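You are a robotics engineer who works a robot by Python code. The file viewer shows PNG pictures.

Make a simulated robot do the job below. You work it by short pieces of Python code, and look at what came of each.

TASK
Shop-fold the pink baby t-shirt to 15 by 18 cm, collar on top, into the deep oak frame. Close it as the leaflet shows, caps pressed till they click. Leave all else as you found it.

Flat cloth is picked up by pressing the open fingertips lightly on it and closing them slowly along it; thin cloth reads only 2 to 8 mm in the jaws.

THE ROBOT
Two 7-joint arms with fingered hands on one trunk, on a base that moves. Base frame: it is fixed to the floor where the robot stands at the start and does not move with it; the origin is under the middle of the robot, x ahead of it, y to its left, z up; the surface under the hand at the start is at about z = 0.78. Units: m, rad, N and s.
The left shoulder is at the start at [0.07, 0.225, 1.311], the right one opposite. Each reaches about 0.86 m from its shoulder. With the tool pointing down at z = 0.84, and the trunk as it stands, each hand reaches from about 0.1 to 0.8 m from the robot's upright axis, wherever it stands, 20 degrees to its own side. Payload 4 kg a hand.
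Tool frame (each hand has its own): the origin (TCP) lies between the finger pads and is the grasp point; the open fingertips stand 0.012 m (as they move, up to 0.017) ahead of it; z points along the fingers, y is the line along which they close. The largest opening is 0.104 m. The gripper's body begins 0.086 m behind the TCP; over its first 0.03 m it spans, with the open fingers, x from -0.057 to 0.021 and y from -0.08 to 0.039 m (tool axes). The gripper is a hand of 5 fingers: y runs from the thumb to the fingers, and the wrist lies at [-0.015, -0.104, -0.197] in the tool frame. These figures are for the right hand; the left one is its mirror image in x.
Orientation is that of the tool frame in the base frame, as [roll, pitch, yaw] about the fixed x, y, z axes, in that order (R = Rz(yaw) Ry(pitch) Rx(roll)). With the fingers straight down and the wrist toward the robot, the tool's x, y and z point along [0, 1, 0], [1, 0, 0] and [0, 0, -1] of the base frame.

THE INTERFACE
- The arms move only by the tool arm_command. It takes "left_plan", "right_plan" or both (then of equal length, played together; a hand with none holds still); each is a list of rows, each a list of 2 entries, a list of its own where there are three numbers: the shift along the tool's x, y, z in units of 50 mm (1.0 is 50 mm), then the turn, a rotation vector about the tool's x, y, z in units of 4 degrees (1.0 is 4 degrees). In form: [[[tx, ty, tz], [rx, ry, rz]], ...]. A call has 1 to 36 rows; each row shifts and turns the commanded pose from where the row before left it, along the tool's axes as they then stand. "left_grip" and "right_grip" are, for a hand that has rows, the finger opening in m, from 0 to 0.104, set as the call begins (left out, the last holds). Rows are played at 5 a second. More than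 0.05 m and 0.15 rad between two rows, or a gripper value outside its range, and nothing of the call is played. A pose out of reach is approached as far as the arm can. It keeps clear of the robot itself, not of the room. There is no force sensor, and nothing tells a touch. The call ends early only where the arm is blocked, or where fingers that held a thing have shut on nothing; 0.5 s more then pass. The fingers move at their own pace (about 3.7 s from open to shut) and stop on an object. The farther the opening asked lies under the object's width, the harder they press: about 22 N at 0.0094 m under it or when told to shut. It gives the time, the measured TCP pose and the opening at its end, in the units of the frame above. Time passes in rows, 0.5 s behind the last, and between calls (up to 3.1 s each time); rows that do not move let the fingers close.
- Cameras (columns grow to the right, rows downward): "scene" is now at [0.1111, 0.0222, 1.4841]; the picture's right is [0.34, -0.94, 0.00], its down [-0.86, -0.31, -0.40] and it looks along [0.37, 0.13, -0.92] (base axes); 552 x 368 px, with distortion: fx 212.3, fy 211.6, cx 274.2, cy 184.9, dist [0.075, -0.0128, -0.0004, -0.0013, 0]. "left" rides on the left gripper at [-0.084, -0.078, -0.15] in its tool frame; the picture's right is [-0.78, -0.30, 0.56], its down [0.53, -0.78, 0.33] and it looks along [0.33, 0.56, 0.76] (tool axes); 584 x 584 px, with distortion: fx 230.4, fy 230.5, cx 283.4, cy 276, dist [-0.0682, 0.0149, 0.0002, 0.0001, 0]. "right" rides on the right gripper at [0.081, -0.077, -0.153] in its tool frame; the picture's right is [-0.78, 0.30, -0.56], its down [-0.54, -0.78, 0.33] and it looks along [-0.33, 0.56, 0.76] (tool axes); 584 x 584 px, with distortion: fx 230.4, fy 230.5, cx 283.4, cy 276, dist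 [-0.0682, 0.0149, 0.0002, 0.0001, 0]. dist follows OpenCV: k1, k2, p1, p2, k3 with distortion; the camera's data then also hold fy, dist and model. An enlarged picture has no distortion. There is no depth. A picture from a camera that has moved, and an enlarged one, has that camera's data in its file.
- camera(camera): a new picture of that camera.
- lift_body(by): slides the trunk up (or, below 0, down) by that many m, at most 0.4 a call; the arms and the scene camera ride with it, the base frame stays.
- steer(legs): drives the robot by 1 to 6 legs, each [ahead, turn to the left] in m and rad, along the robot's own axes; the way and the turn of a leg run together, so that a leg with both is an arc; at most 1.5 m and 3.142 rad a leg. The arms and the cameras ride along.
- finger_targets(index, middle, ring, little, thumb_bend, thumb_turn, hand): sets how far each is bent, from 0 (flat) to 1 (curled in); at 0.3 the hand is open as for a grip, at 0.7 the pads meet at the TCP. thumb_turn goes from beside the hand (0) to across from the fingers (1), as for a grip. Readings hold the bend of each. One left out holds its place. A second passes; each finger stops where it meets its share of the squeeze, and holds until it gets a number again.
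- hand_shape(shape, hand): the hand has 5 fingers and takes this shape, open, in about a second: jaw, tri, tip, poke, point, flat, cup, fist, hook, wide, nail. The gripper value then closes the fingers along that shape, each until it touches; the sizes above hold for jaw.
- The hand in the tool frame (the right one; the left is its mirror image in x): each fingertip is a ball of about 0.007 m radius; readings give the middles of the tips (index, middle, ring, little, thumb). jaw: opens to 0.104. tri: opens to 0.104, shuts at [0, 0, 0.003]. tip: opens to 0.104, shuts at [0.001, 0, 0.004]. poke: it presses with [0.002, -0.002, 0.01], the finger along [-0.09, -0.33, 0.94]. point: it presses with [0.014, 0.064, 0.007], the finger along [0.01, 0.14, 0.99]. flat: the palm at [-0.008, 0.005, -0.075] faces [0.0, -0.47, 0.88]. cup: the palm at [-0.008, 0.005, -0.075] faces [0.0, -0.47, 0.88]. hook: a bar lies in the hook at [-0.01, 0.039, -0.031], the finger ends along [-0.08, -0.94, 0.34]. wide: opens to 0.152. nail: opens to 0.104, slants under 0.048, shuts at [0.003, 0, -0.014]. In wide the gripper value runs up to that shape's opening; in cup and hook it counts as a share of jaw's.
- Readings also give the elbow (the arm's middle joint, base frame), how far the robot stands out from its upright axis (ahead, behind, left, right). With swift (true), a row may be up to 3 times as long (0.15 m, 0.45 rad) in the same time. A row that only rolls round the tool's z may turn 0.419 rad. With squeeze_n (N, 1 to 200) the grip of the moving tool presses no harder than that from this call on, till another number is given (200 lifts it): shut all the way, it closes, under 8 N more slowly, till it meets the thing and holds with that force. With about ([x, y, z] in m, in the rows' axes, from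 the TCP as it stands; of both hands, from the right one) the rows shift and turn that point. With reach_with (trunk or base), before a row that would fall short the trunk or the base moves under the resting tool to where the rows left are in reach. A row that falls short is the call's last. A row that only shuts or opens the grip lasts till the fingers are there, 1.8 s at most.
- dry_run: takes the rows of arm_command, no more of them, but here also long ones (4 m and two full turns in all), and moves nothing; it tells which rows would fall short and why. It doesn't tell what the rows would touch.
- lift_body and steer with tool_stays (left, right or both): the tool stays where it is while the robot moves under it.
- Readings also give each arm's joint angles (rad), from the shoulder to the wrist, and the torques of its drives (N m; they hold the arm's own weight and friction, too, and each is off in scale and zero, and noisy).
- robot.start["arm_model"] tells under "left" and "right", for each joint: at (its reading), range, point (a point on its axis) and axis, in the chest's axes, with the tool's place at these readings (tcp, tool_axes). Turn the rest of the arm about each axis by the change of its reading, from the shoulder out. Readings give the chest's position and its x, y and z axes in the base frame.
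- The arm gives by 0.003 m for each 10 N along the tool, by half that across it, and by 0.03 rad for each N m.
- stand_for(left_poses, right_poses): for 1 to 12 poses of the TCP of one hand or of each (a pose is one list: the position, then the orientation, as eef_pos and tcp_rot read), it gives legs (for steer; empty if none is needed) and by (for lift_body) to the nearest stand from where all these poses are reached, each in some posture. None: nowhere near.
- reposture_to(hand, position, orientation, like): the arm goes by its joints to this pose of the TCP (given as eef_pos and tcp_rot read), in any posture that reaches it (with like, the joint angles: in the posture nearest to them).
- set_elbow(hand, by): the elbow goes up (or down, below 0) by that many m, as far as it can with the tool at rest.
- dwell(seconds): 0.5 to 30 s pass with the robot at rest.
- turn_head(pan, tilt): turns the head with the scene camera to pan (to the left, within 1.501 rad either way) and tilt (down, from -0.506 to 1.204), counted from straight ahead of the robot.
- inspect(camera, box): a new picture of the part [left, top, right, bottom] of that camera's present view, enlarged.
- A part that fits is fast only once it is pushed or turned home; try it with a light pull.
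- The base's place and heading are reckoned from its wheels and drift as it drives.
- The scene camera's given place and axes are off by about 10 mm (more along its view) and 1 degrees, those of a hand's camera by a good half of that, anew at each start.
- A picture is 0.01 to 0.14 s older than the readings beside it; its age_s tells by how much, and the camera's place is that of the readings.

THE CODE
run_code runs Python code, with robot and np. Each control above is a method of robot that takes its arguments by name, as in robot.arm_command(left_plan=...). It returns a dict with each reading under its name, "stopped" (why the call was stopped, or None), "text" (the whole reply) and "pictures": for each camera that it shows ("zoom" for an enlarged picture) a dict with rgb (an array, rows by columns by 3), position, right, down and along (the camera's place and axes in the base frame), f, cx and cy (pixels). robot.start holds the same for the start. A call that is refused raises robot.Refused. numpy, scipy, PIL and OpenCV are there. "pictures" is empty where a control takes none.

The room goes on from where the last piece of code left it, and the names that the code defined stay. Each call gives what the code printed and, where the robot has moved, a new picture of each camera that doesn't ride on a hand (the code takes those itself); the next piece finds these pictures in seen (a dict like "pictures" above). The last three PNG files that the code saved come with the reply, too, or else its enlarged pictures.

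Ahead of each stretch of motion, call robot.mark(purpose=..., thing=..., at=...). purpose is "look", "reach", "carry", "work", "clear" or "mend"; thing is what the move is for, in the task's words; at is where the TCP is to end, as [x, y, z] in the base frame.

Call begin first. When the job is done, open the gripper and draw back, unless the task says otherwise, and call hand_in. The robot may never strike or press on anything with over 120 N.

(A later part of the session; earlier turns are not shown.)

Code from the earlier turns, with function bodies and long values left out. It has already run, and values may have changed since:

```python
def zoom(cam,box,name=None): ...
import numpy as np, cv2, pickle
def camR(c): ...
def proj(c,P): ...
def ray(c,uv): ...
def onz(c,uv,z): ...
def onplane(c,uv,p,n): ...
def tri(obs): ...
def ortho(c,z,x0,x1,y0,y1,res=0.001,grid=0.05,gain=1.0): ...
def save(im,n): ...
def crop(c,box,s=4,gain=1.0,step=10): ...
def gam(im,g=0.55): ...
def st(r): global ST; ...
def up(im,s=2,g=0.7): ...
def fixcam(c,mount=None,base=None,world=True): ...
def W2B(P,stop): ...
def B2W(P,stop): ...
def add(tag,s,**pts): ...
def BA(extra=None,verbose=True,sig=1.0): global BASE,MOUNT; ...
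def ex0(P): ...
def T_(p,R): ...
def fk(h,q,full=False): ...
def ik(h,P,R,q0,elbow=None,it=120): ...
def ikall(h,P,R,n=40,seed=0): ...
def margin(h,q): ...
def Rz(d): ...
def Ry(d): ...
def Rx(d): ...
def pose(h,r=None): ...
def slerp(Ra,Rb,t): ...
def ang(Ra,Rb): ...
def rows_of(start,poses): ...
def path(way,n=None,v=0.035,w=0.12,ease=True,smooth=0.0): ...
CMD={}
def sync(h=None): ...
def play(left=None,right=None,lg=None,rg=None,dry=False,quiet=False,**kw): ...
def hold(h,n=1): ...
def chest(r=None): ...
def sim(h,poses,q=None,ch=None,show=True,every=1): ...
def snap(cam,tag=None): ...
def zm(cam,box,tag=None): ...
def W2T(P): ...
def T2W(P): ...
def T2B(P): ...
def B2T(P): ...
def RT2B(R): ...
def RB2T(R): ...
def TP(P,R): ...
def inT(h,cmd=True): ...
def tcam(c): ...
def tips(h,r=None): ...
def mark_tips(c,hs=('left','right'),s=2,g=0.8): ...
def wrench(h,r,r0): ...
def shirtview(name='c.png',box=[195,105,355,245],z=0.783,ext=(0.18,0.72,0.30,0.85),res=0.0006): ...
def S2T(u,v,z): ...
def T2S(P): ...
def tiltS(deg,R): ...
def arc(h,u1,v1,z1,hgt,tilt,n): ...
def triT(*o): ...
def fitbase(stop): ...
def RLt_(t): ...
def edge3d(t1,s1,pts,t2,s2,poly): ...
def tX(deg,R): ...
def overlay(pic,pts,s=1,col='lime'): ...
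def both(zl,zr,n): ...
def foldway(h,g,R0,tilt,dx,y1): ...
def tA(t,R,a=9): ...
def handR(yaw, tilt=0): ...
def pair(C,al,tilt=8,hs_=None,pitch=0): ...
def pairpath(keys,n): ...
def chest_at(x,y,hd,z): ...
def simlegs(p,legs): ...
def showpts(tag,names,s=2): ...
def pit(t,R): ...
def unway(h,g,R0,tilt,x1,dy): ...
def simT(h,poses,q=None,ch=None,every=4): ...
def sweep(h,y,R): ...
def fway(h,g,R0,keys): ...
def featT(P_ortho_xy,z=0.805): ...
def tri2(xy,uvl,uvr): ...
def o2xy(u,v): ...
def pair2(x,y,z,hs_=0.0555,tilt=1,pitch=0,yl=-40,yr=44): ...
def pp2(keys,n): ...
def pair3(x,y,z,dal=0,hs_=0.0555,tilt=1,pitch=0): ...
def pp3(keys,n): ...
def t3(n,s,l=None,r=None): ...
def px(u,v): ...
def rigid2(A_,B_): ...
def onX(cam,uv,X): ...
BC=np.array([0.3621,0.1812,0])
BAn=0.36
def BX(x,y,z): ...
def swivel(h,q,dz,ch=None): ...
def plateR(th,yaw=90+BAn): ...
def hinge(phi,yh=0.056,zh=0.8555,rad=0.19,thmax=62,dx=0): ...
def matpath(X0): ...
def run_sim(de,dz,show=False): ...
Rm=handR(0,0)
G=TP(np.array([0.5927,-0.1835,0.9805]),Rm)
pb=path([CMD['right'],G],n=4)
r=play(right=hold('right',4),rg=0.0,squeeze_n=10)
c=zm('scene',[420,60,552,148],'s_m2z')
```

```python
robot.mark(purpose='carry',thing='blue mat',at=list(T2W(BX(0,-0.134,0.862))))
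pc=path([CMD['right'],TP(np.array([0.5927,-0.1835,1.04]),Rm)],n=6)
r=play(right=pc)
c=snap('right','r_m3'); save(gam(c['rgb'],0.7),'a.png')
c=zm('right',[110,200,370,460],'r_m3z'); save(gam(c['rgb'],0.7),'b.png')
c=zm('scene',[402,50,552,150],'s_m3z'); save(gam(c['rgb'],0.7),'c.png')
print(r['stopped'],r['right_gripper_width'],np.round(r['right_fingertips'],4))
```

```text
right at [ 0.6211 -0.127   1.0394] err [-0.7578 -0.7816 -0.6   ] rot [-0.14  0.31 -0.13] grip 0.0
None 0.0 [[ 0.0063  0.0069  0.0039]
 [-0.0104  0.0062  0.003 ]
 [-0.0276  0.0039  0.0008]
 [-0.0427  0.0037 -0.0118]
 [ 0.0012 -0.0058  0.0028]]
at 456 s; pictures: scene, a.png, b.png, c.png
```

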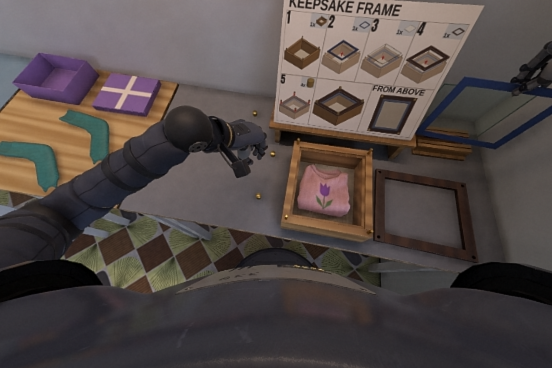

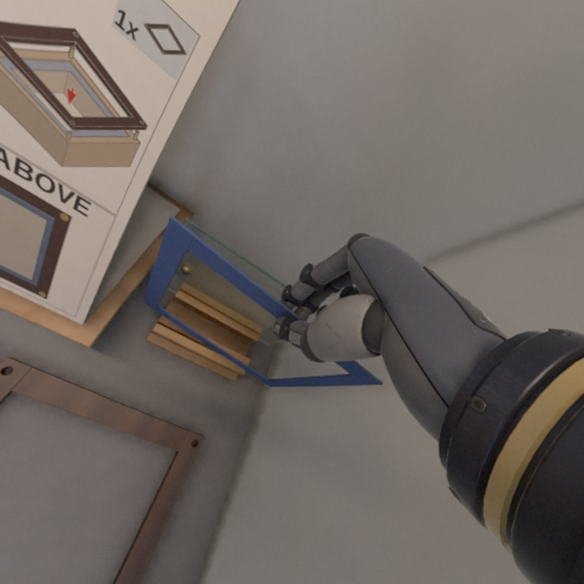

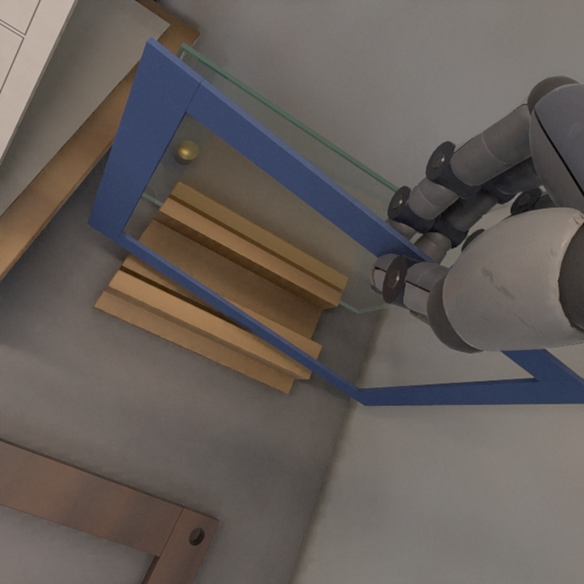

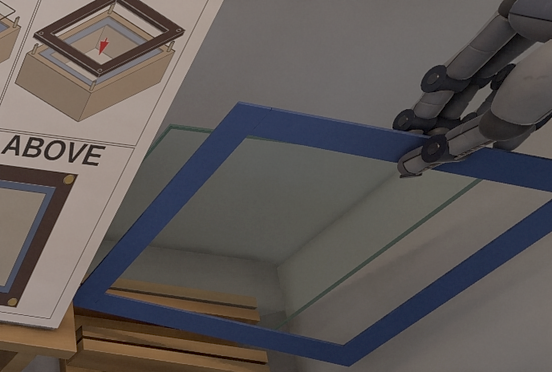

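```python
from scipy.optimize import least_squares
from scipy.spatial.transform import Rotation as Rot
# plate model: origin top-edge middle; axes like tool: x along top edge (+x = TL side), y normal (to fingers), z down the plate
def pcorn(L,H): return dict(TL=np.array([L/2,0,0]),TR=np.array([-L/2,0,0]),BL=np.array([L/2,0,H]),BR=np.array([-L/2,0,H]))
def fitplate(obs,P0,R0,L=0.2265,H=0.2015):
    C=pcorn(L,H); cams={t:tcam(t) for t,_,_ in obs}
    def f(x):
        R=R0@Rot.from_rotvec(x[3:]).as_matrix(); P=P0+x[:3]; out=[]
        for t,k,uv in obs:
            c=cams[t]; d=ray(c,uv); d=d[1] if isinstance(d,tuple) else d; d=d/np.linalg.norm(d)
            v=P+R@C[k]-c['position']; out+=list(v-d*(v@d))
        return np.array(out)
    s=least_squares(f,np.zeros(6)); x=s.x
    R=R0@Rot.from_rotvec(x[3:]).as_matrix(); P=P0+x[:3]
    print('res mm',(np.linalg.norm(s.fun.reshape(-1,3),axis=1)*1000).round(1))
    print({k:(P+R@v).round(4) for k,v in C.items()})
    return P,R
def inhand(P,R):
    p,Rt=inT('right',False); o=Rt.T@(P-p); Rr=Rt.T@R
    print('in hand: origin',o.round(4),'rotvec deg',np.degrees(Rot.from_matrix(Rr).as_rotvec()).round(2)); return o,Rr
c=zm('right',[320,330,420,430],'r_m3c'); save(gam(c['rgb'],0.7),'a.png')
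p,Rt=inT('right',False)
obs=[('r_m3z','TL',(149,42)),('r_m3z','BL',(89,223)),('r_m3z','BR',(366,405)),('r_m3','TR',(381,383)),('s_m3z','TL',(238,103)),('s_m3z','BL',(75,303)),('s_m3z','BR',(352,366))]
P,R=fitplate(obs,p,Rt); MO,MR=inhand(P,R)
P,R=fitplate(obs[:4],p,Rt); inhand(P,R)
```

```text
res mm [0.5 1.3 1.  2.6 0.8 5.2 0.3]
{'TL': array([ 0.6076, -0.0711,  1.0463]), 'TR': array([ 0.5798, -0.2958,  1.0519]), 'BL': array([ 0.5979, -0.0749,  0.8451]), 'BR': array([ 0.5702, -0.2996,  0.8507])}
in hand: origin [ 0.0007  0.0018 -0.0097] rotvec deg [ 2.37 -1.12  6.95]
res mm [0.3 0.7 0.7 0.5]
{'TL': array([ 0.6084, -0.0702,  1.0442]), 'TR': array([ 0.5803, -0.2949,  1.05  ]), 'BL': array([ 0.5984, -0.0741,  0.843 ]), 'BR': array([ 0.5702, -0.2988,  0.8488])}
in hand: origin [ 0.0016  0.0024 -0.0077] rotvec deg [ 2.47 -1.15  7.05]
at 456 s; pictures: a.png
```

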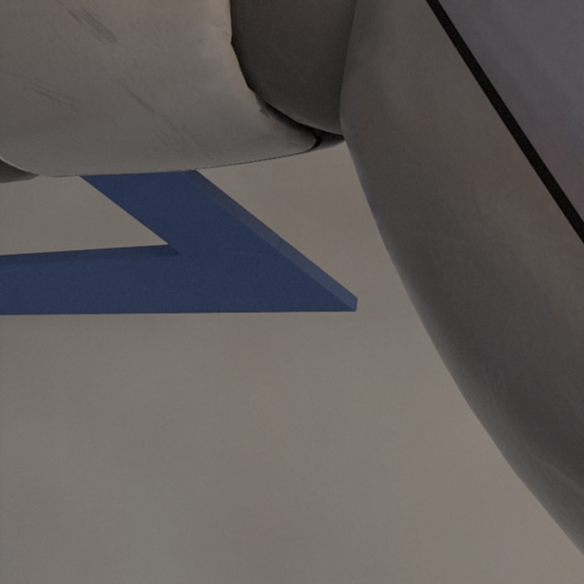

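```python
MO=np.array([0.001,0.002,-0.009]); MR=Rot.from_rotvec(np.radians([2.4,-1.1,7.0])).as_matrix()
PH=0.2015
def handfor(phi,th=None,yh=0.056,zh=0.8556,dx=0,dyaw=0,pd=0.013):
    # plate bottom-edge middle at BX(dx,yh,zh), plate tilted phi; hand tilted th; pivot at the pinch point
    th=phi if th is None else th
    Rp=Rz(dyaw)@plateR(phi); pin=BX(dx,yh,zh)-Rp[:,2]*(PH-pd)
    Rh=Rz(dyaw)@plateR(th)@MR.T
    return TP(pin-Rh@(MO+MR@np.array([0,0,pd])),Rh)
h0=handfor(20,zh=0.8556+0.02); h1=handfor(15,yh=0.035,zh=0.905)
print(B2T(h0[0]),B2T(h1[0]))
p2=path([CMD['right'],TP(np.array([0.53,-0.178,1.09]),handR(10,0)),TP(np.array([0.43,-0.08,1.105]),handR(58,0)),TP(np.array([0.375,0.07,1.10]),Rz(5)@plateR(7)),h1,h0],n=26,smooth=0.3)
qs=simT('right',p2+[handfor(f,f if f<35 else 35+(f-35)*27/53) for f in np.linspace(25,88,14)],every=3)
C=pcorn(0.2265,PH)
for i,(P,R) in enumerate(p2):
    Pt,Rt=B2T(P),RB2T(R)
    if i%2==0 or i==len(p2)-1: print(i,{k:(Pt+Rt@(MO+MR@C[k])).round(3).tolist() for k in('BL','BR')})
play(right=p2,dry=True)
```

```text
[0.3632 0.17   1.0559] [0.3632 0.165  1.0905]
r 0 e0.000 [ 0.3   1.04  0.14  1.56  0.97 -1.34  0.06] elb [ 0.192 -0.207  1.129] wr [ 0.48  -0.2    1.244]
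r 3 e0.000 [ 0.1   1.09  0.37  1.71  1.16 -1.42 -0.09] elb [ 0.159 -0.223  1.137] wr [ 0.437 -0.206  1.276]
r 6 e0.000 [ 0.01  1.07  0.49  1.8   1.32 -1.51 -0.29] elb [ 0.146 -0.223  1.13 ] wr [ 0.414 -0.201  1.285]
r 9 e0.000 [-0.    1.04  0.51  1.89  1.47 -1.57 -0.44] elb [ 0.142 -0.219  1.121] wr [ 0.403 -0.18   1.286]
r 12 e0.000 [ 0.01  0.99  0.48  1.98  1.58 -1.6  -0.53] elb [ 0.143 -0.211  1.109] wr [ 0.395 -0.152  1.28 ]
r 15 e0.000 [ 0.03  0.98  0.42  2.05  1.7  -1.64 -0.63] elb [ 0.148 -0.207  1.104] wr [ 0.39  -0.124  1.28 ]
r 18 e0.000 [ 0.13  0.96  0.27  2.12  1.79 -1.64 -0.7 ] elb [ 0.165 -0.199  1.099] wr [ 0.393 -0.081  1.274]
r 21 e0.000 [ 0.25  0.87  0.06  2.17  1.81 -1.6  -0.74] elb [ 0.191 -0.174  1.081] wr [ 0.398 -0.025  1.258]
r 24 e0.000 [ 0.18  0.74 -0.01  2.17  1.75 -1.5  -0.82] elb [ 0.177 -0.146  1.045] wr [0.396 0.003 1.209]
r 27 e0.000 [-0.04  0.68  0.15  2.04  1.88 -1.49 -1.15] elb [ 0.12  -0.142  1.025] wr [ 0.396 -0.051  1.134]
r 30 e0.000 [-0.14  0.62  0.26  1.84  2.03 -1.58 -1.41] elb [ 0.092 -0.133  1.015] wr [ 0.397 -0.105  1.07 ]
r 33 e0.000 [-0.15  0.58  0.28  1.62  2.11 -1.7  -1.61] elb [ 0.087 -0.123  1.007] wr [ 0.397 -0.144  1.005]
r 36 e0.000 [-0.09  0.54  0.25  1.34  2.15 -1.84 -1.81] elb [ 0.1   -0.109  0.999] wr [ 0.397 -0.168  0.932]
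r 39 e0.000 [ 0.03  0.5   0.18  0.98  2.14 -1.99 -2.03] elb [ 0.132 -0.091  0.994] wr [ 0.397 -0.176  0.856]
0 {'BL': [0.589, -0.073, 0.852], 'BR': [0.567, -0.298, 0.857]}
2 {'BL': [0.541, -0.067, 0.878], 'BR': [0.545, -0.293, 0.883]}
4 {'BL': [0.496, -0.052, 0.888], 'BR': [0.538, -0.274, 0.892]}
6 {'BL': [0.454, -0.038, 0.893], 'BR': [0.535, -0.249, 0.898]}
8 {'BL': [0.418, -0.017, 0.896], 'BR': [0.535, -0.21, 0.899]}
10 {'BL': [0.387, 0.011, 0.899], 'BR': [0.536, -0.16, 0.899]}
12 {'BL': [0.36, 0.039, 0.901], 'BR': [0.532, -0.108, 0.898]}
14 {'BL': [0.33, 0.055, 0.904], 'BR': [0.523, -0.063, 0.901]}
16 {'BL': [0.303, 0.073, 0.905], 'BR': [0.513, -0.011, 0.902]}
18 {'BL': [0.28, 0.099, 0.904], 'BR': [0.501, 0.05, 0.903]}
20 {'BL': [0.263, 0.136, 0.902], 'BR': [0.489, 0.12, 0.902]}
22 {'BL': [0.252, 0.191, 0.899], 'BR': [0.478, 0.19, 0.899]}
24 {'BL': [0.249, 0.232, 0.881], 'BR': [0.475, 0.234, 0.881]}
25 {'BL': [0.249, 0.236, 0.876], 'BR': [0.475, 0.238, 0.876]}
every row is in reach
right fingertips at the last pose, as now bent (base frame): [[0.356, 0.213, 1.054], [0.373, 0.216, 1.055], [0.39, 0.216, 1.057], [0.405, 0.215, 1.069], [0.363, 0.202, 1.05]]
at 456 s; pictures: scene
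```

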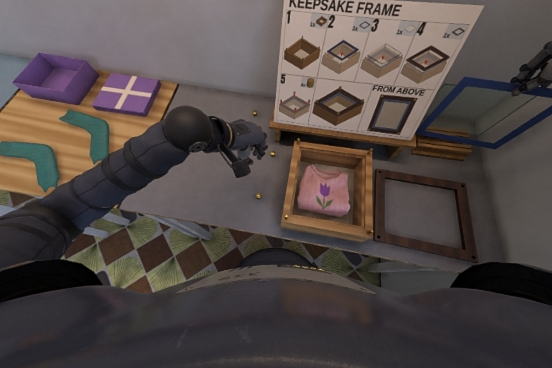

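```python
r=play(right=p2)
print(r['stopped'],np.round(r['right_joint angles'],2),B2T(np.array(r['right_elbow'])))
c=snap('right','r_m4'); save(gam(c['rgb'],0.7),'a.png')
c=snap('left','l_m4'); save(gam(c['rgb'],0.7),'b.png')
c=zm('scene',[260,90,470,250],'s_m4z'); save(gam(c['rgb'],0.7),'c.png')
```

```text
right at [0.3633 0.2067 1.0552] err [ 0.602   0.5635 -0.6919] rot [ 0.02 -0.04 -0.29] grip 0.0008
None [ 0.16  0.72  0.01  2.17  1.74 -1.49 -0.85] [ 0.1709 -0.1417  1.038 ]
at 462 s; pictures: scene, a.png, b.png, c.png
```

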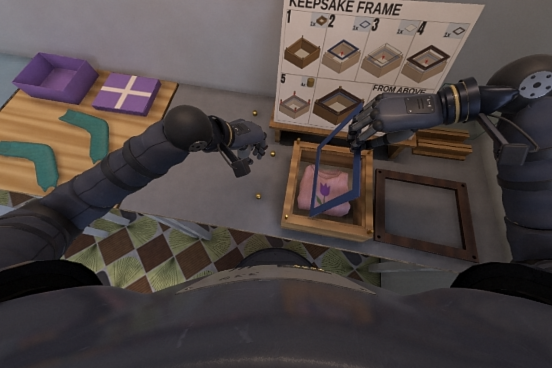

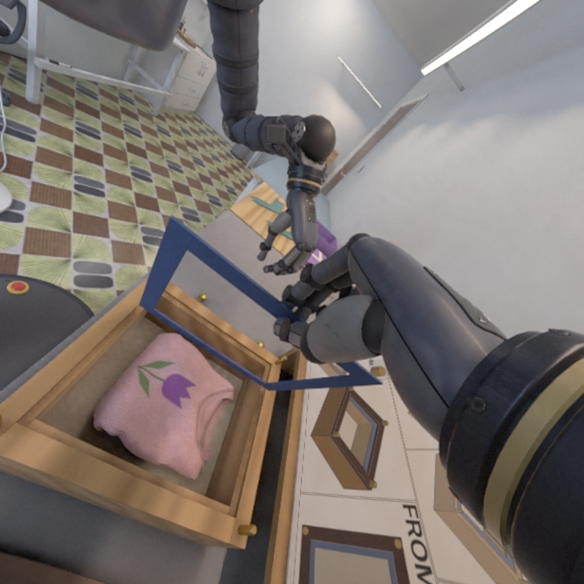

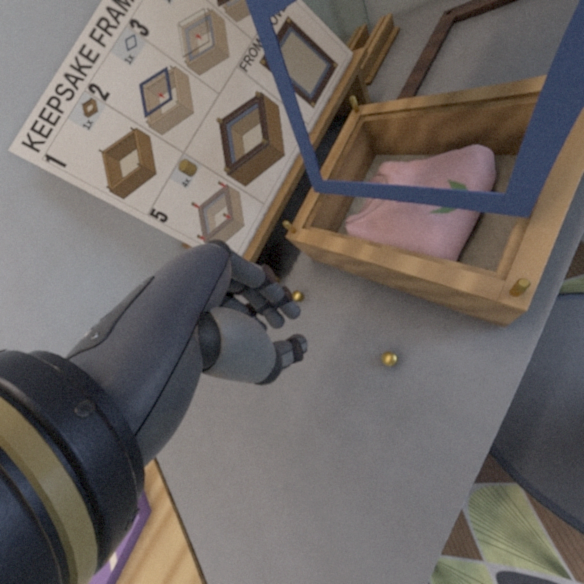

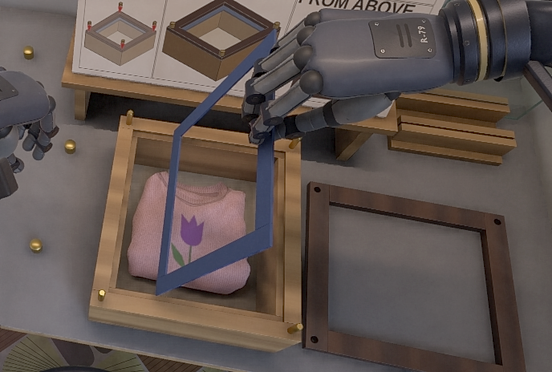

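```python
def two(a,b): 
    h=max(a.shape[0],b.shape[0]); o=np.zeros((h,a.shape[1]+b.shape[1],3),np.uint8); o[:a.shape[0],:a.shape[1]]=a; o[:b.shape[0],a.shape[1]:]=b; return o
a=zm('right',[105,265,195,355],'rN'); b=zm('right',[225,330,315,420],'rF'); save(two(gam(a['rgb'],0.7),gam(b['rgb'],0.7)),'a.png')
a=zm('left',[465,185,584,304],'lN'); b=zm('left',[270,155,370,255],'lF'); save(two(gam(a['rgb'],0.7),gam(b['rgb'],0.7)),'b.png')
a=zm('scene',[278,190,338,230],'sN'); b=zm('scene',[285,128,345,168],'sF'); save(two(gam(a['rgb'],0.7),gam(b['rgb'],0.7)),'c.png')
```

```text
at 462 s; pictures: a.png, b.png, c.png
```

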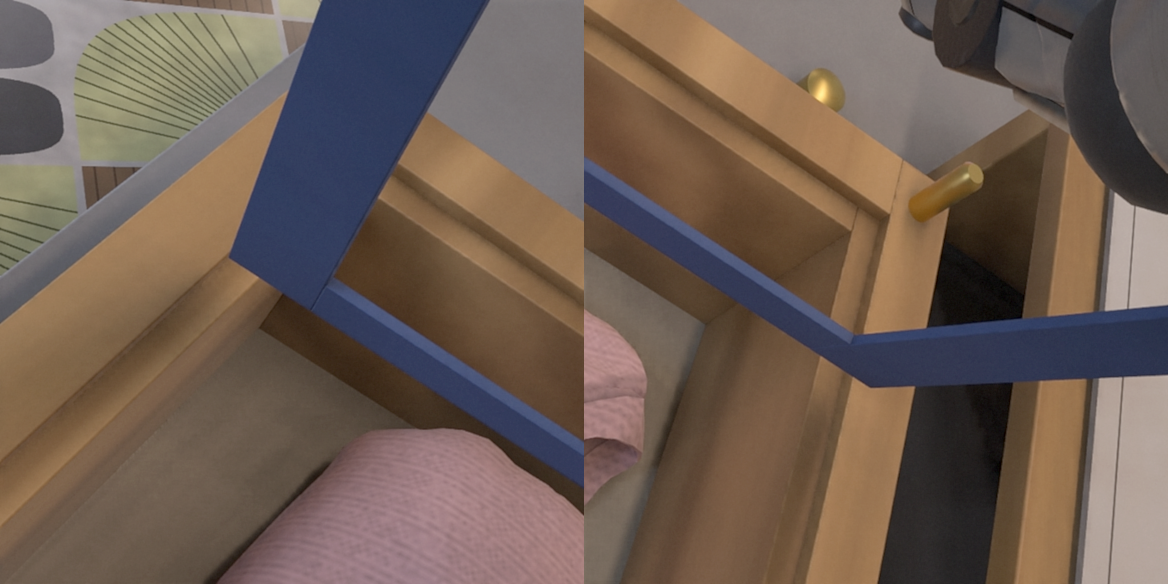

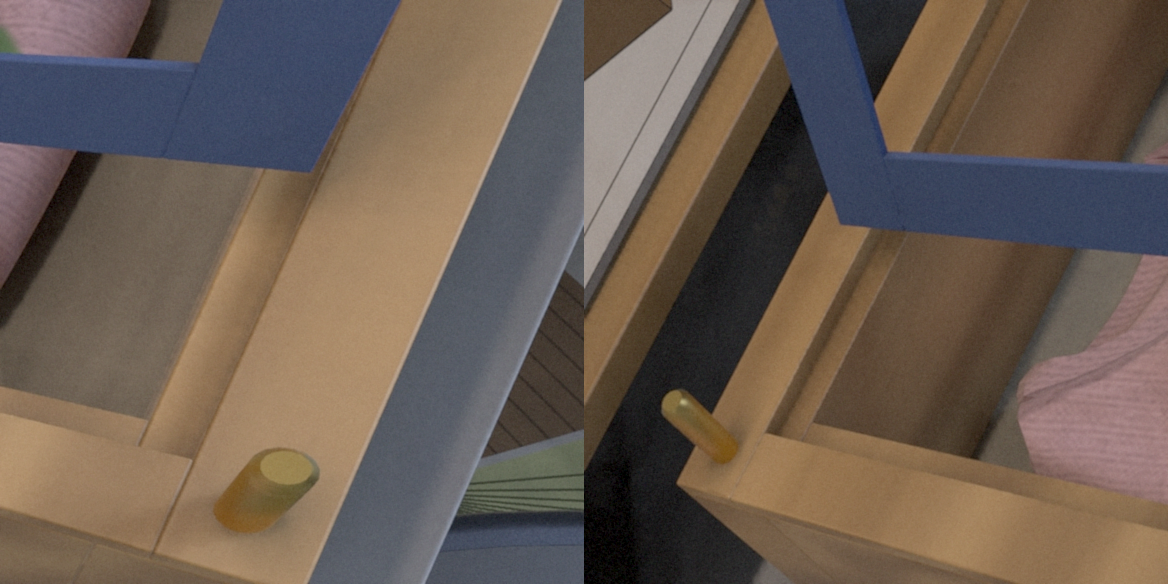

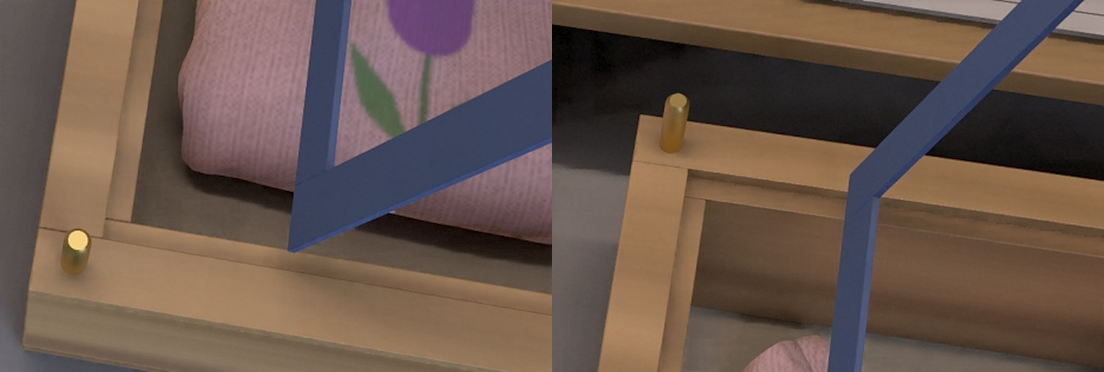

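```python
def B(P): return (Rz(-BAn)@(np.array(P)-np.r_[BC[:2],0])).round(4)
def tb(name,*o):
    P,e=triT(*[(t,1,uv) for t,uv in o]); print(name,B(P),e); return P
tb('BL ls',('lN',(311,172)),('sN',(289,248))); tb('BL lr',('lN',(311,172)),('rN',(229,256)));tb('BL sr',('sN',(289,248)),('rN',(229,256)))
tb('BR ls',('lF',(256,224)),('sF',(299,175))); tb('BR lr',('lF',(256,224)),('rF',(286,387)));tb('BR sr',('sF',(299,175)),('rF',(286,387)))
tb('rebNL ls',('lN',(191,459)),('sN',(104,236)))
tb('rebFL ls',('lF',(182,433)),('sF',(135,169))); tb('rebFL lr',('lF',(182,433)),('rF',(303,216))); tb('rebFL sr',('sF',(135,169)),('rF',(303,216)))
tb('pinNL',('lN',(285,466)),('sN',(77,240))); tb('pinFL',('lF',(91,402)),('sF',(127,101)),('rF',(391,177)))
for t,uv in (('lN',(191,459)),('sN',(104,236)),('lF',(182,433)),('sF',(135,169)),('rF',(303,216)),('lN',(330,160)),('sN',(552,315)),('rN',(0,458)),('rN',(229,256)),('rF',(243,520))): print(t,B(onz(tcam(t),uv,0.8605)))
```

```text
BL ls [-0.113   0.0478  0.8726] [0.0005, 0.0005]
BL lr [-0.1137  0.0492  0.8745] [0.0003, 0.0003]
BL sr [-0.1137  0.0479  0.8764] [0.0, 0.0]
BR ls [0.1158 0.0474 0.87  ] [0.0004, 0.0004]
BR lr [0.1131 0.0495 0.8732] [0.0002, 0.0002]
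BR sr [0.1116 0.0479 0.8754] [0.0001, 0.0001]
rebNL ls [-0.115   0.1012  0.8598] [0.0002, 0.0002]
rebFL ls [0.1146 0.102  0.8605] [0.0001, 0.0001]
rebFL lr [0.112  0.1031 0.8636] [0.0001, 0.0001]
rebFL sr [0.1115 0.102  0.865 ] [0.0002, 0.0002]
pinNL [-0.1244  0.1088  0.886 ] [0.0002, 0.0002]
pinFL [0.1214 0.1095 0.8886] [0.001, 0.001, 0.0007]
lN [-0.1152  0.1016  0.8605]
sN [-0.115   0.101   0.8605]
lF [0.1146 0.1019 0.8605]
sF [0.1147 0.102  0.8605]
rF [0.114  0.1057 0.8605]
lN [-0.1157  0.0376  0.8605]
sN [-0.1158 -0.0323  0.8605]
rN [-0.1171 -0.0019  0.8605]
rN [-0.1161  0.0587  0.8605]
rF [0.117  0.0229 0.8605]
at 462 s; pictures: none, as the robot has not moved
```

```python
def thof(f,thmax=59,f0=40): return f if f<f0 else f0+(f-f0)*(thmax-f0)/(88-f0)
def zof(f): return 0.8556+0.02*max(0,(42-f)/22)
fs=[22,26,31,37,43,49,55,60,64,66]
p3=[handfor(f,thof(f),zh=zof(f),dx=-0.0002) for f in fs]
r=play(right=p3)
print(r['stopped'],np.round(r['right_joint angles'],2),B2T(np.array(r['right_elbow'])))
c=snap('right','r_m5'); save(gam(c['rgb'],0.7),'a.png')
a=zm('left',[455,205,574,324],'lN'); b=zm('left',[270,165,370,265],'lF'); save(two(gam(a['rgb'],0.7),gam(b['rgb'],0.7)),'b.png')
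a=zm('scene',[278,190,338,230],'sN'); b=zm('scene',[285,128,345,168],'sF'); save(two(gam(a['rgb'],0.7),gam(b['rgb'],0.7)),'c.png')
```

```text
right at [0.3727 0.0979 0.9333] err [ 0.1103  0.2657 -0.3153] rot [-0.14  0.06 -0.32] grip 0.0002
None [-0.13  0.54  0.29  1.5   2.11 -1.77 -1.69] [ 0.0892 -0.1115  0.999 ]
at 465 s; pictures: scene, a.png, b.png, c.png
```

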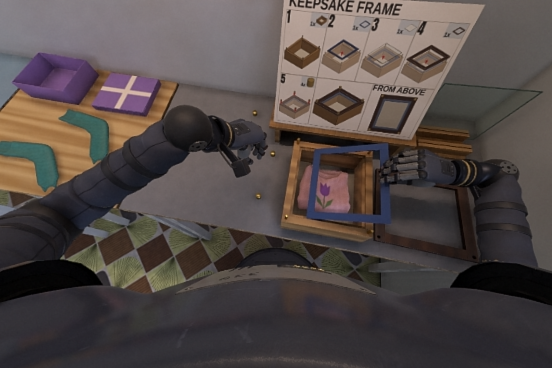

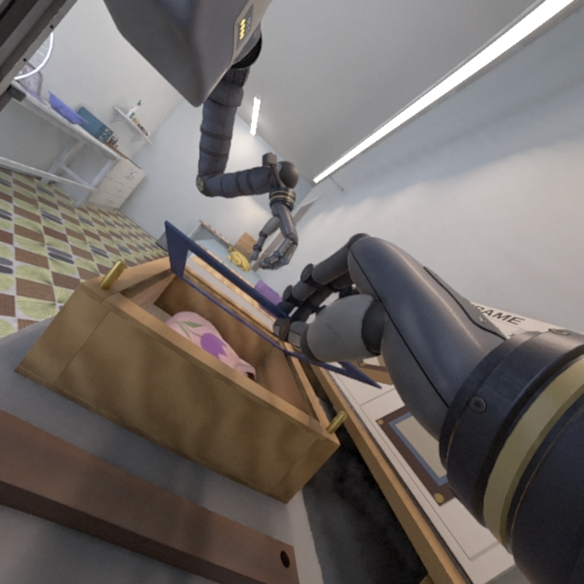

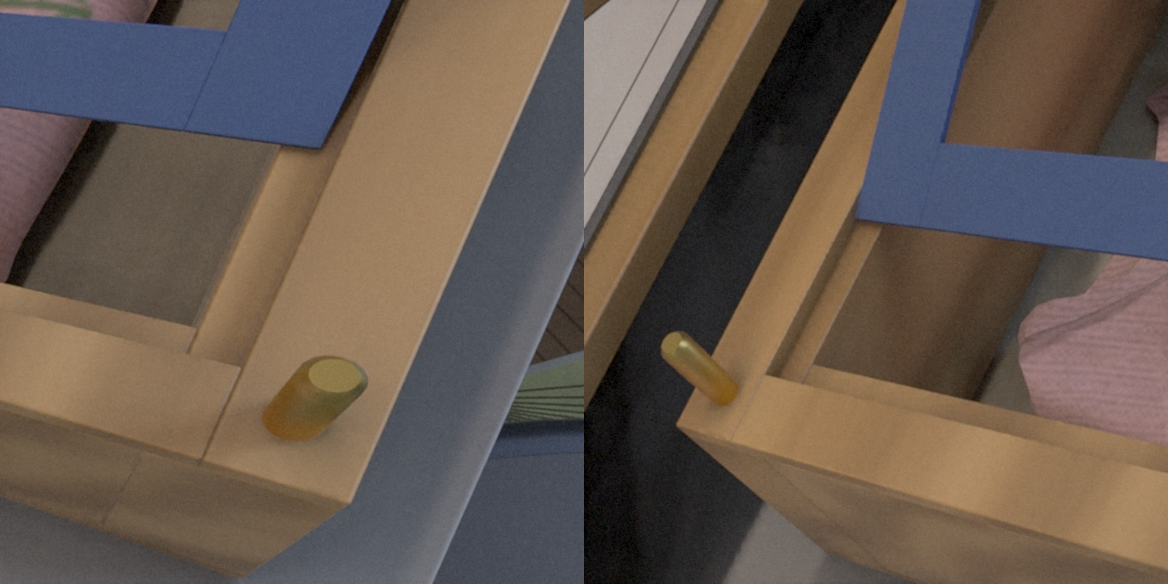

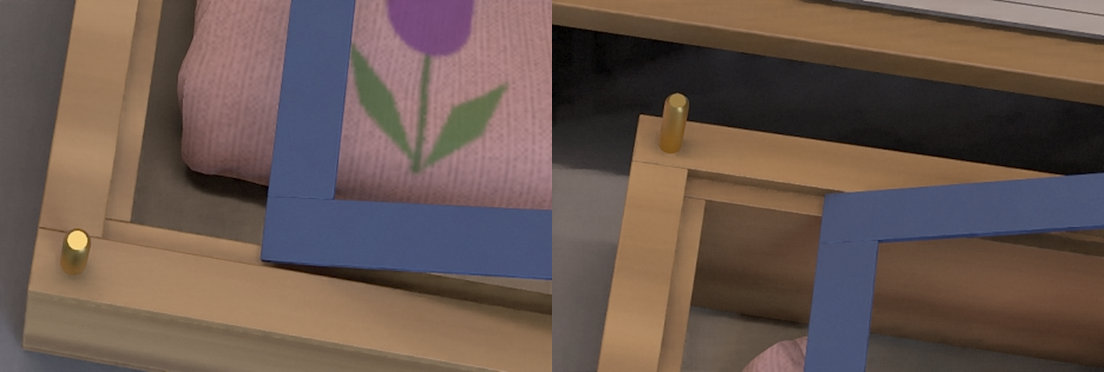

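```python
tb('BL',('lN',(321,147)),('sN',(261,259))); tb('BR',('lF',(272,218)),('sF',(273,193)))
c=zm('scene',[340,130,420,183],'sFR'); d=zm('scene',[340,190,420,243],'sNR'); save(two(gam(c['rgb'],0.7),gam(d['rgb'],0.7)),'a.png')
a=zm('right',[130,200,230,300],'rN'); b=zm('right',[300,340,400,440],'rF'); save(two(gam(a['rgb'],0.7),gam(b['rgb'],0.7)),'b.png')
print(B(inT('right',False)[0]), B2T(tips('right')))
```

```text
BL [-0.1131  0.0535  0.8573] [0.0001, 0.0001]
BR [0.1155 0.0536 0.8567] [0.0002, 0.0002]
[ 0.001  -0.1199  0.9333] [[0.3567 0.068  0.9359]
 [0.3733 0.0684 0.9372]
 [0.3907 0.0655 0.9381]
 [0.406  0.0581 0.9469]
 [0.3636 0.0597 0.9253]]
at 465 s; pictures: a.png, b.png
```

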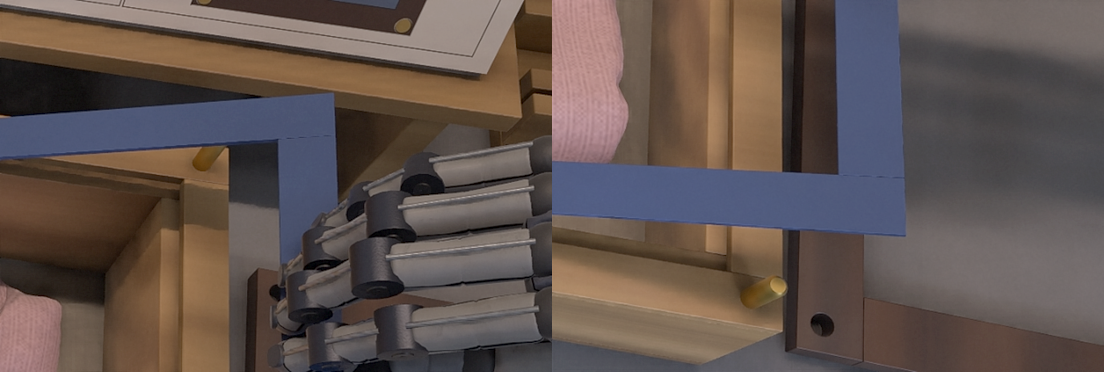

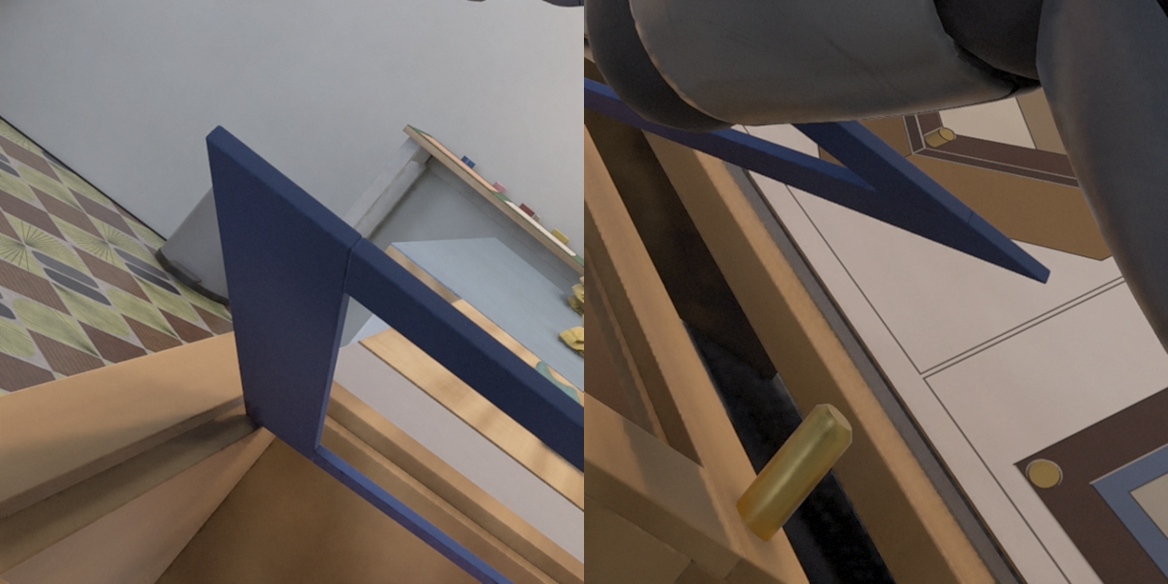

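```python
tb('TL',('rN',(219,125)),('sNR',(353,236))); tb('TR',('rF',(466,271)),('sFR',(333,92)))
for t,uv in (('sNR',(177,272)),('sNR',(232,277)),('sFR',(183,180)),('sFR',(229,184))): print(t,B(onz(tcam(t),uv,0.8605)))
```

```text
TL [-0.1142 -0.1309  0.9379] [0.0007, 0.0007]
TR [ 0.1109 -0.1302  0.9386] [0.0006, 0.0006]
sNR [-0.1158 -0.1023  0.8605]
sNR [-0.1141 -0.1229  0.8605]
sFR [ 0.114  -0.1026  0.8605]
sFR [ 0.1154 -0.1225  0.8605]
at 465 s; pictures: none, as the robot has not moved
```

```python
fs=[69,73,77,81,84,86,87.5]
p3=[handfor(f,thof(f),dx=0.0002) for f in fs]
r=play(right=p3)
print(r['stopped'],np.round(r['right_joint angles'],2),B2T(np.array(r['right_elbow'])),B(inT('right',False)[0]))
c=snap('right','r_m6'); save(gam(c['rgb'],0.7),'a.png')
c=zm('scene',[270,125,450,245],'s_m6'); save(gam(c['rgb'],0.7),'b.png')
c=zm('left',[290,60,584,354],'l_m6'); save(gam(c['rgb'],0.7),'c.png')
```

```text
right at [0.3742 0.0813 0.867 ] err [-0.2951 -0.1685  2.4333] rot [ 0.52  0.04 -0.3 ] grip 0.0
None [-0.01  0.57  0.09  1.05  2.23 -1.89 -2.03] [ 0.1233 -0.1115  1.004 ] [ 0.0009 -0.1366  0.867 ]
at 466 s; pictures: scene, a.png, b.png, c.png
```

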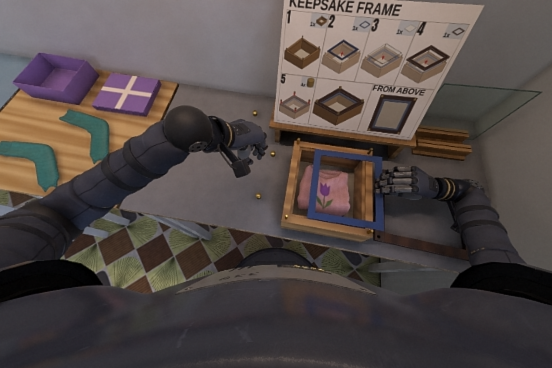

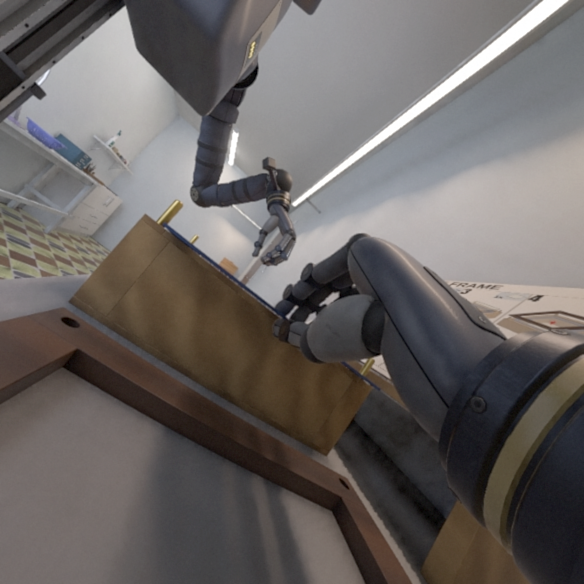

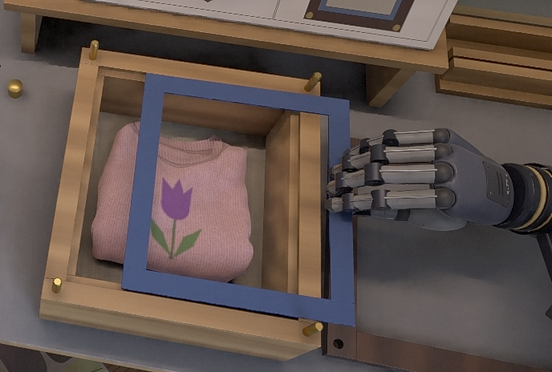

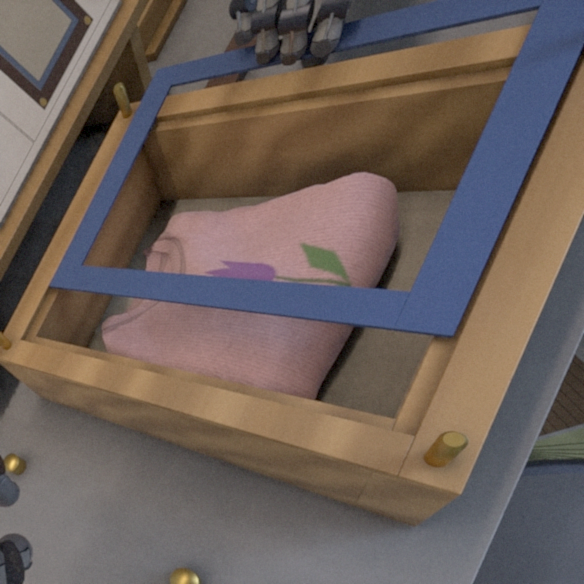

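```python
a=zm('left',[460,150,580,270],'lN'); b=zm('left',[290,140,390,240],'lF'); save(two(gam(a['rgb'],0.7),gam(b['rgb'],0.7)),'a.png')
a=zm('scene',[295,200,395,245],'sN'); b=zm('scene',[300,135,400,180],'sF'); save(np.vstack([gam(a['rgb'],0.7),gam(b['rgb'],0.7)]),'b.png')
a=zm('right',[140,190,240,290],'rN'); b=zm('right',[310,330,400,420],'rF'); save(two(gam(a['rgb'],0.6),gam(b['rgb'],0.6)),'c.png')
print(ST['right_joint torques'])
```

```text
[3.83, 8.13, 2.36, 2.29, -0.48, 0.29, -0.07]
at 466 s; pictures: a.png, b.png, c.png
```

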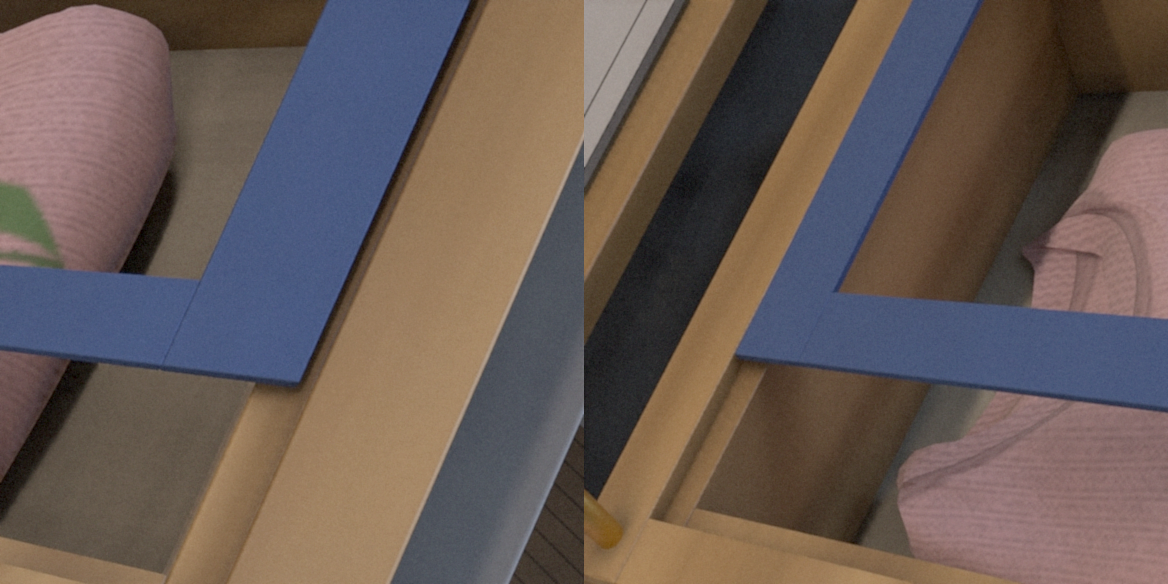

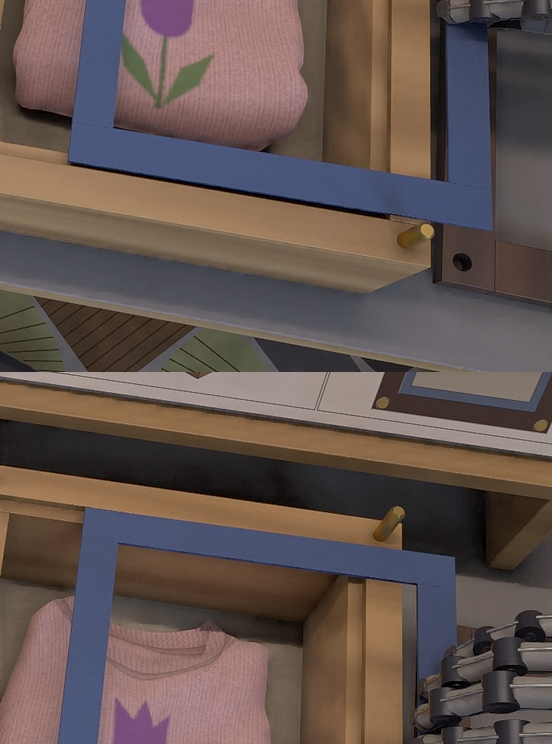

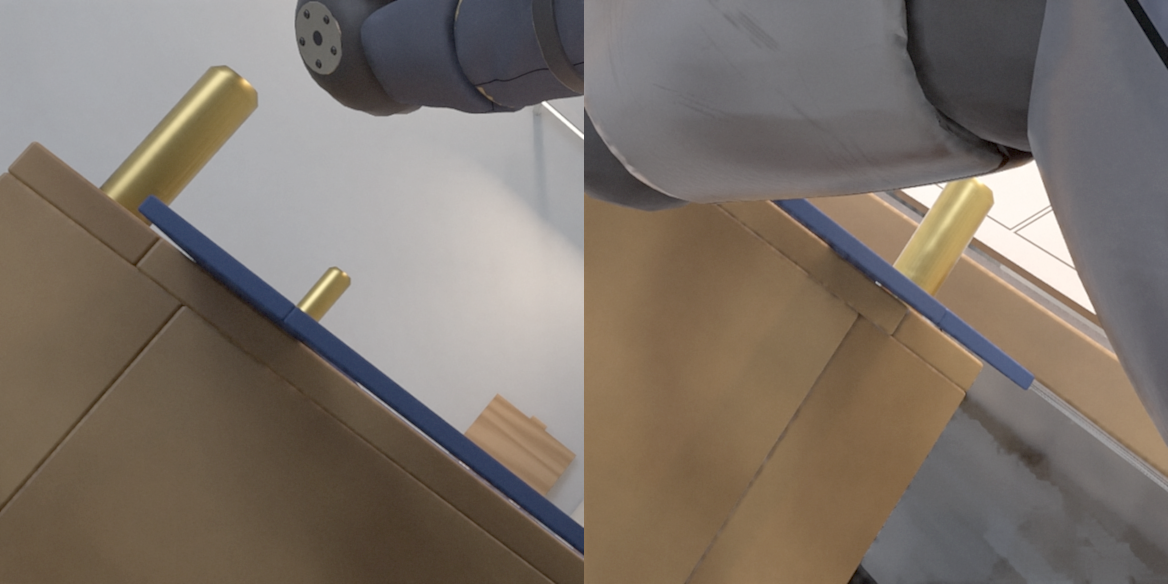

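```python
tb('NL',('lN',(300,381)),('sN',(69,161))); tb('FL',('lF',(153,353)),('sF',(85,135)))
tb('NR',('rN',(152,197)),('sN',(492,230))); tb('FR',('rF',(451,379)),('sF',(455,185)))
for t,uv,z in (('sN',(69,161),0.8625),('sN',(492,230),0.864),('sF',(85,135),0.8625),('sF',(455,185),0.864),('sN',(389,218),0.8605),('sF',(0,128),0.8605),('lF',(67,519),0.8605)): print(t,B(onz(tcam(t),uv,z)))
```

```text
NL [-0.1134  0.0512  0.8593] [0.0001, 0.0001]
FL [0.1145 0.0525 0.8604] [0.0001, 0.0001]
NR [-0.1138 -0.1478  0.8676] [0.0005, 0.0005]
FR [ 0.1111 -0.1469  0.8686] [0.0005, 0.0005]
sN [-0.1142  0.0515  0.8625]
sN [-0.1132 -0.1495  0.864 ]
sF [0.1133 0.0528 0.8625]
sF [ 0.1147 -0.1494  0.864 ]
sN [-0.1149 -0.1028  0.8605]
sF [0.1111 0.1002 0.8605]
lF [0.1144 0.1021 0.8605]
at 466 s; pictures: none, as the robot has not moved
```

```python
robot.mark(purpose='work',thing='blue mat, slide into the rebate',at=list(T2W(BX(-0.008,0.062,0.858))))
P0,R0=inT('right')
pr=hold('right',3)+path([CMD['right'],TP(P0+[0,-0.022,0.002],R0),TP(P0+[0,-0.035,0.022],plateR(50)),TP(P0+[-0.003,-0.02,0.055],plateR(40))],n=9)
simT('right',pr)
r=play(right=pr,rg=0.03)
print(r['stopped'],np.round(r['right_joint angles'],2),B2T(np.array(r['right_elbow'])))
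a=zm('left',[460,150,580,270],'lN'); b=zm('left',[290,140,390,240],'lF'); save(two(gam(a['rgb'],0.7),gam(b['rgb'],0.7)),'a.png')
a=zm('scene',[295,200,395,245],'sN'); b=zm('scene',[300,135,400,180],'sF'); save(np.vstack([gam(a['rgb'],0.7),gam(b['rgb'],0.7)]),'b.png')
```

```text
r 0 e0.000 [-0.    0.57  0.08  1.05  2.22 -1.89 -2.04] elb [ 0.125 -0.112  1.004] wr [ 0.397 -0.176  0.87 ]
r 4 e0.000 [ 0.01  0.61  0.09  1.    2.23 -1.93 -2.05] elb [ 0.129 -0.12   1.01 ] wr [ 0.397 -0.199  0.874]
r 8 e0.000 [-0.2   0.71  0.19  1.38  2.2  -1.66 -1.8 ] elb [ 0.083 -0.157  1.034] wr [ 0.38  -0.202  0.953]
r 11 e0.000 [-0.28  0.77  0.23  1.59  2.14 -1.54 -1.67] elb [ 0.07  -0.173  1.049] wr [ 0.377 -0.182  1.003]
right at [0.3734 0.0618 0.9194] err [ 0.1665  0.5158 -0.1667] rot [-0.32  0.03 -0.24] grip 0.0292
None [-0.28  0.77  0.23  1.6   2.14 -1.52 -1.66] [ 0.0697 -0.1741  1.05  ]
at 470 s; pictures: scene, a.png, b.png
```

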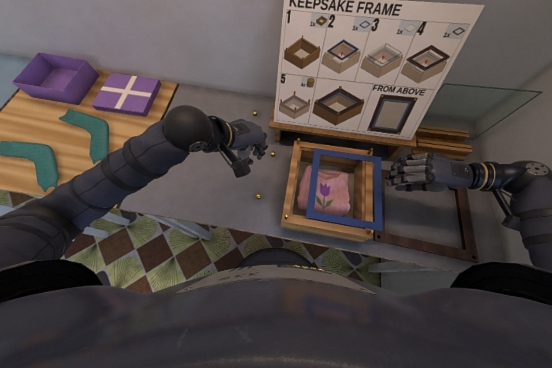

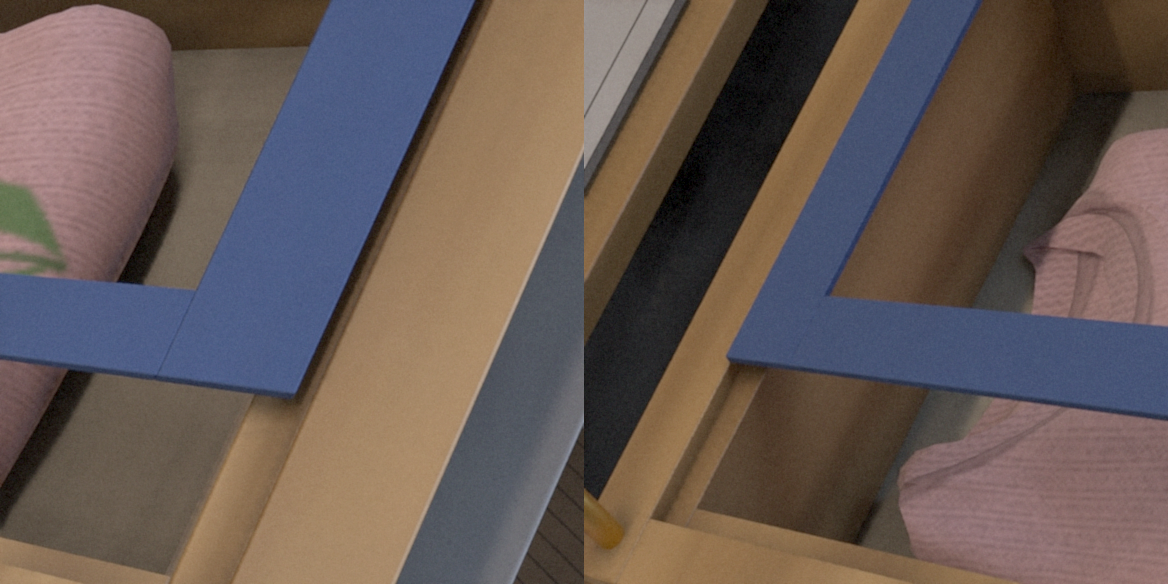

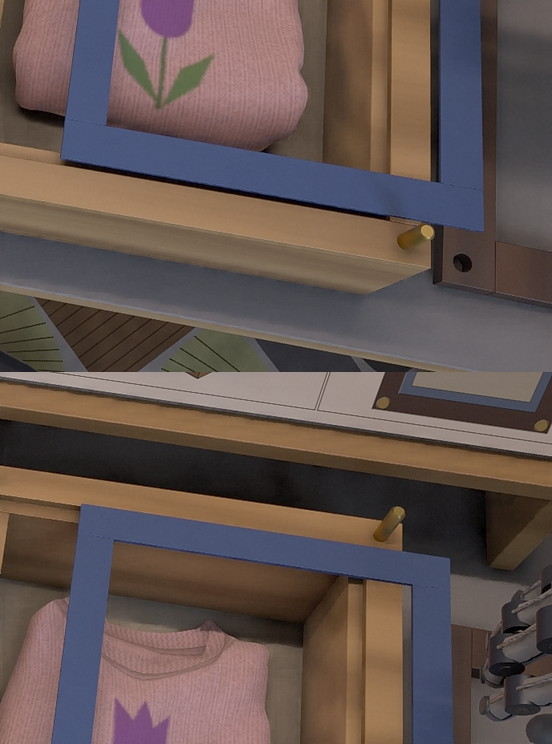

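```python
tb('NL',('lN',(295,392)),('sN',(61,157))); tb('FL',('lF',(143,356)),('sF',(81,132)))
for t,uv,z in (('sN',(61,157),0.861),('sN',(483,231),0.863),('sF',(81,132),0.8627),('sF',(449,186),0.863)): print(t,B(onz(tcam(t),uv,z)))
c=snap('right','r_m7'); save(gam(c['rgb'],0.7),'a.png')
a=zm('left',[300,180,340,220],'lF2'); b=zm('left',[500,210,540,250],'lN2'); save(two(gam(a['rgb'],0.7),gam(b['rgb'],0.7)),'b.png')
```

```text
NL [-0.1126  0.0555  0.863 ] [0.0, 0.0]
FL [0.1146 0.0553 0.8635] [0.0002, 0.0002]
sN [-0.112   0.0553  0.861 ]
sN [-0.1137 -0.1457  0.863 ]
sF [0.1149 0.0552 0.8627]
sF [ 0.1143 -0.1464  0.863 ]
at 470 s; pictures: a.png, b.png
```

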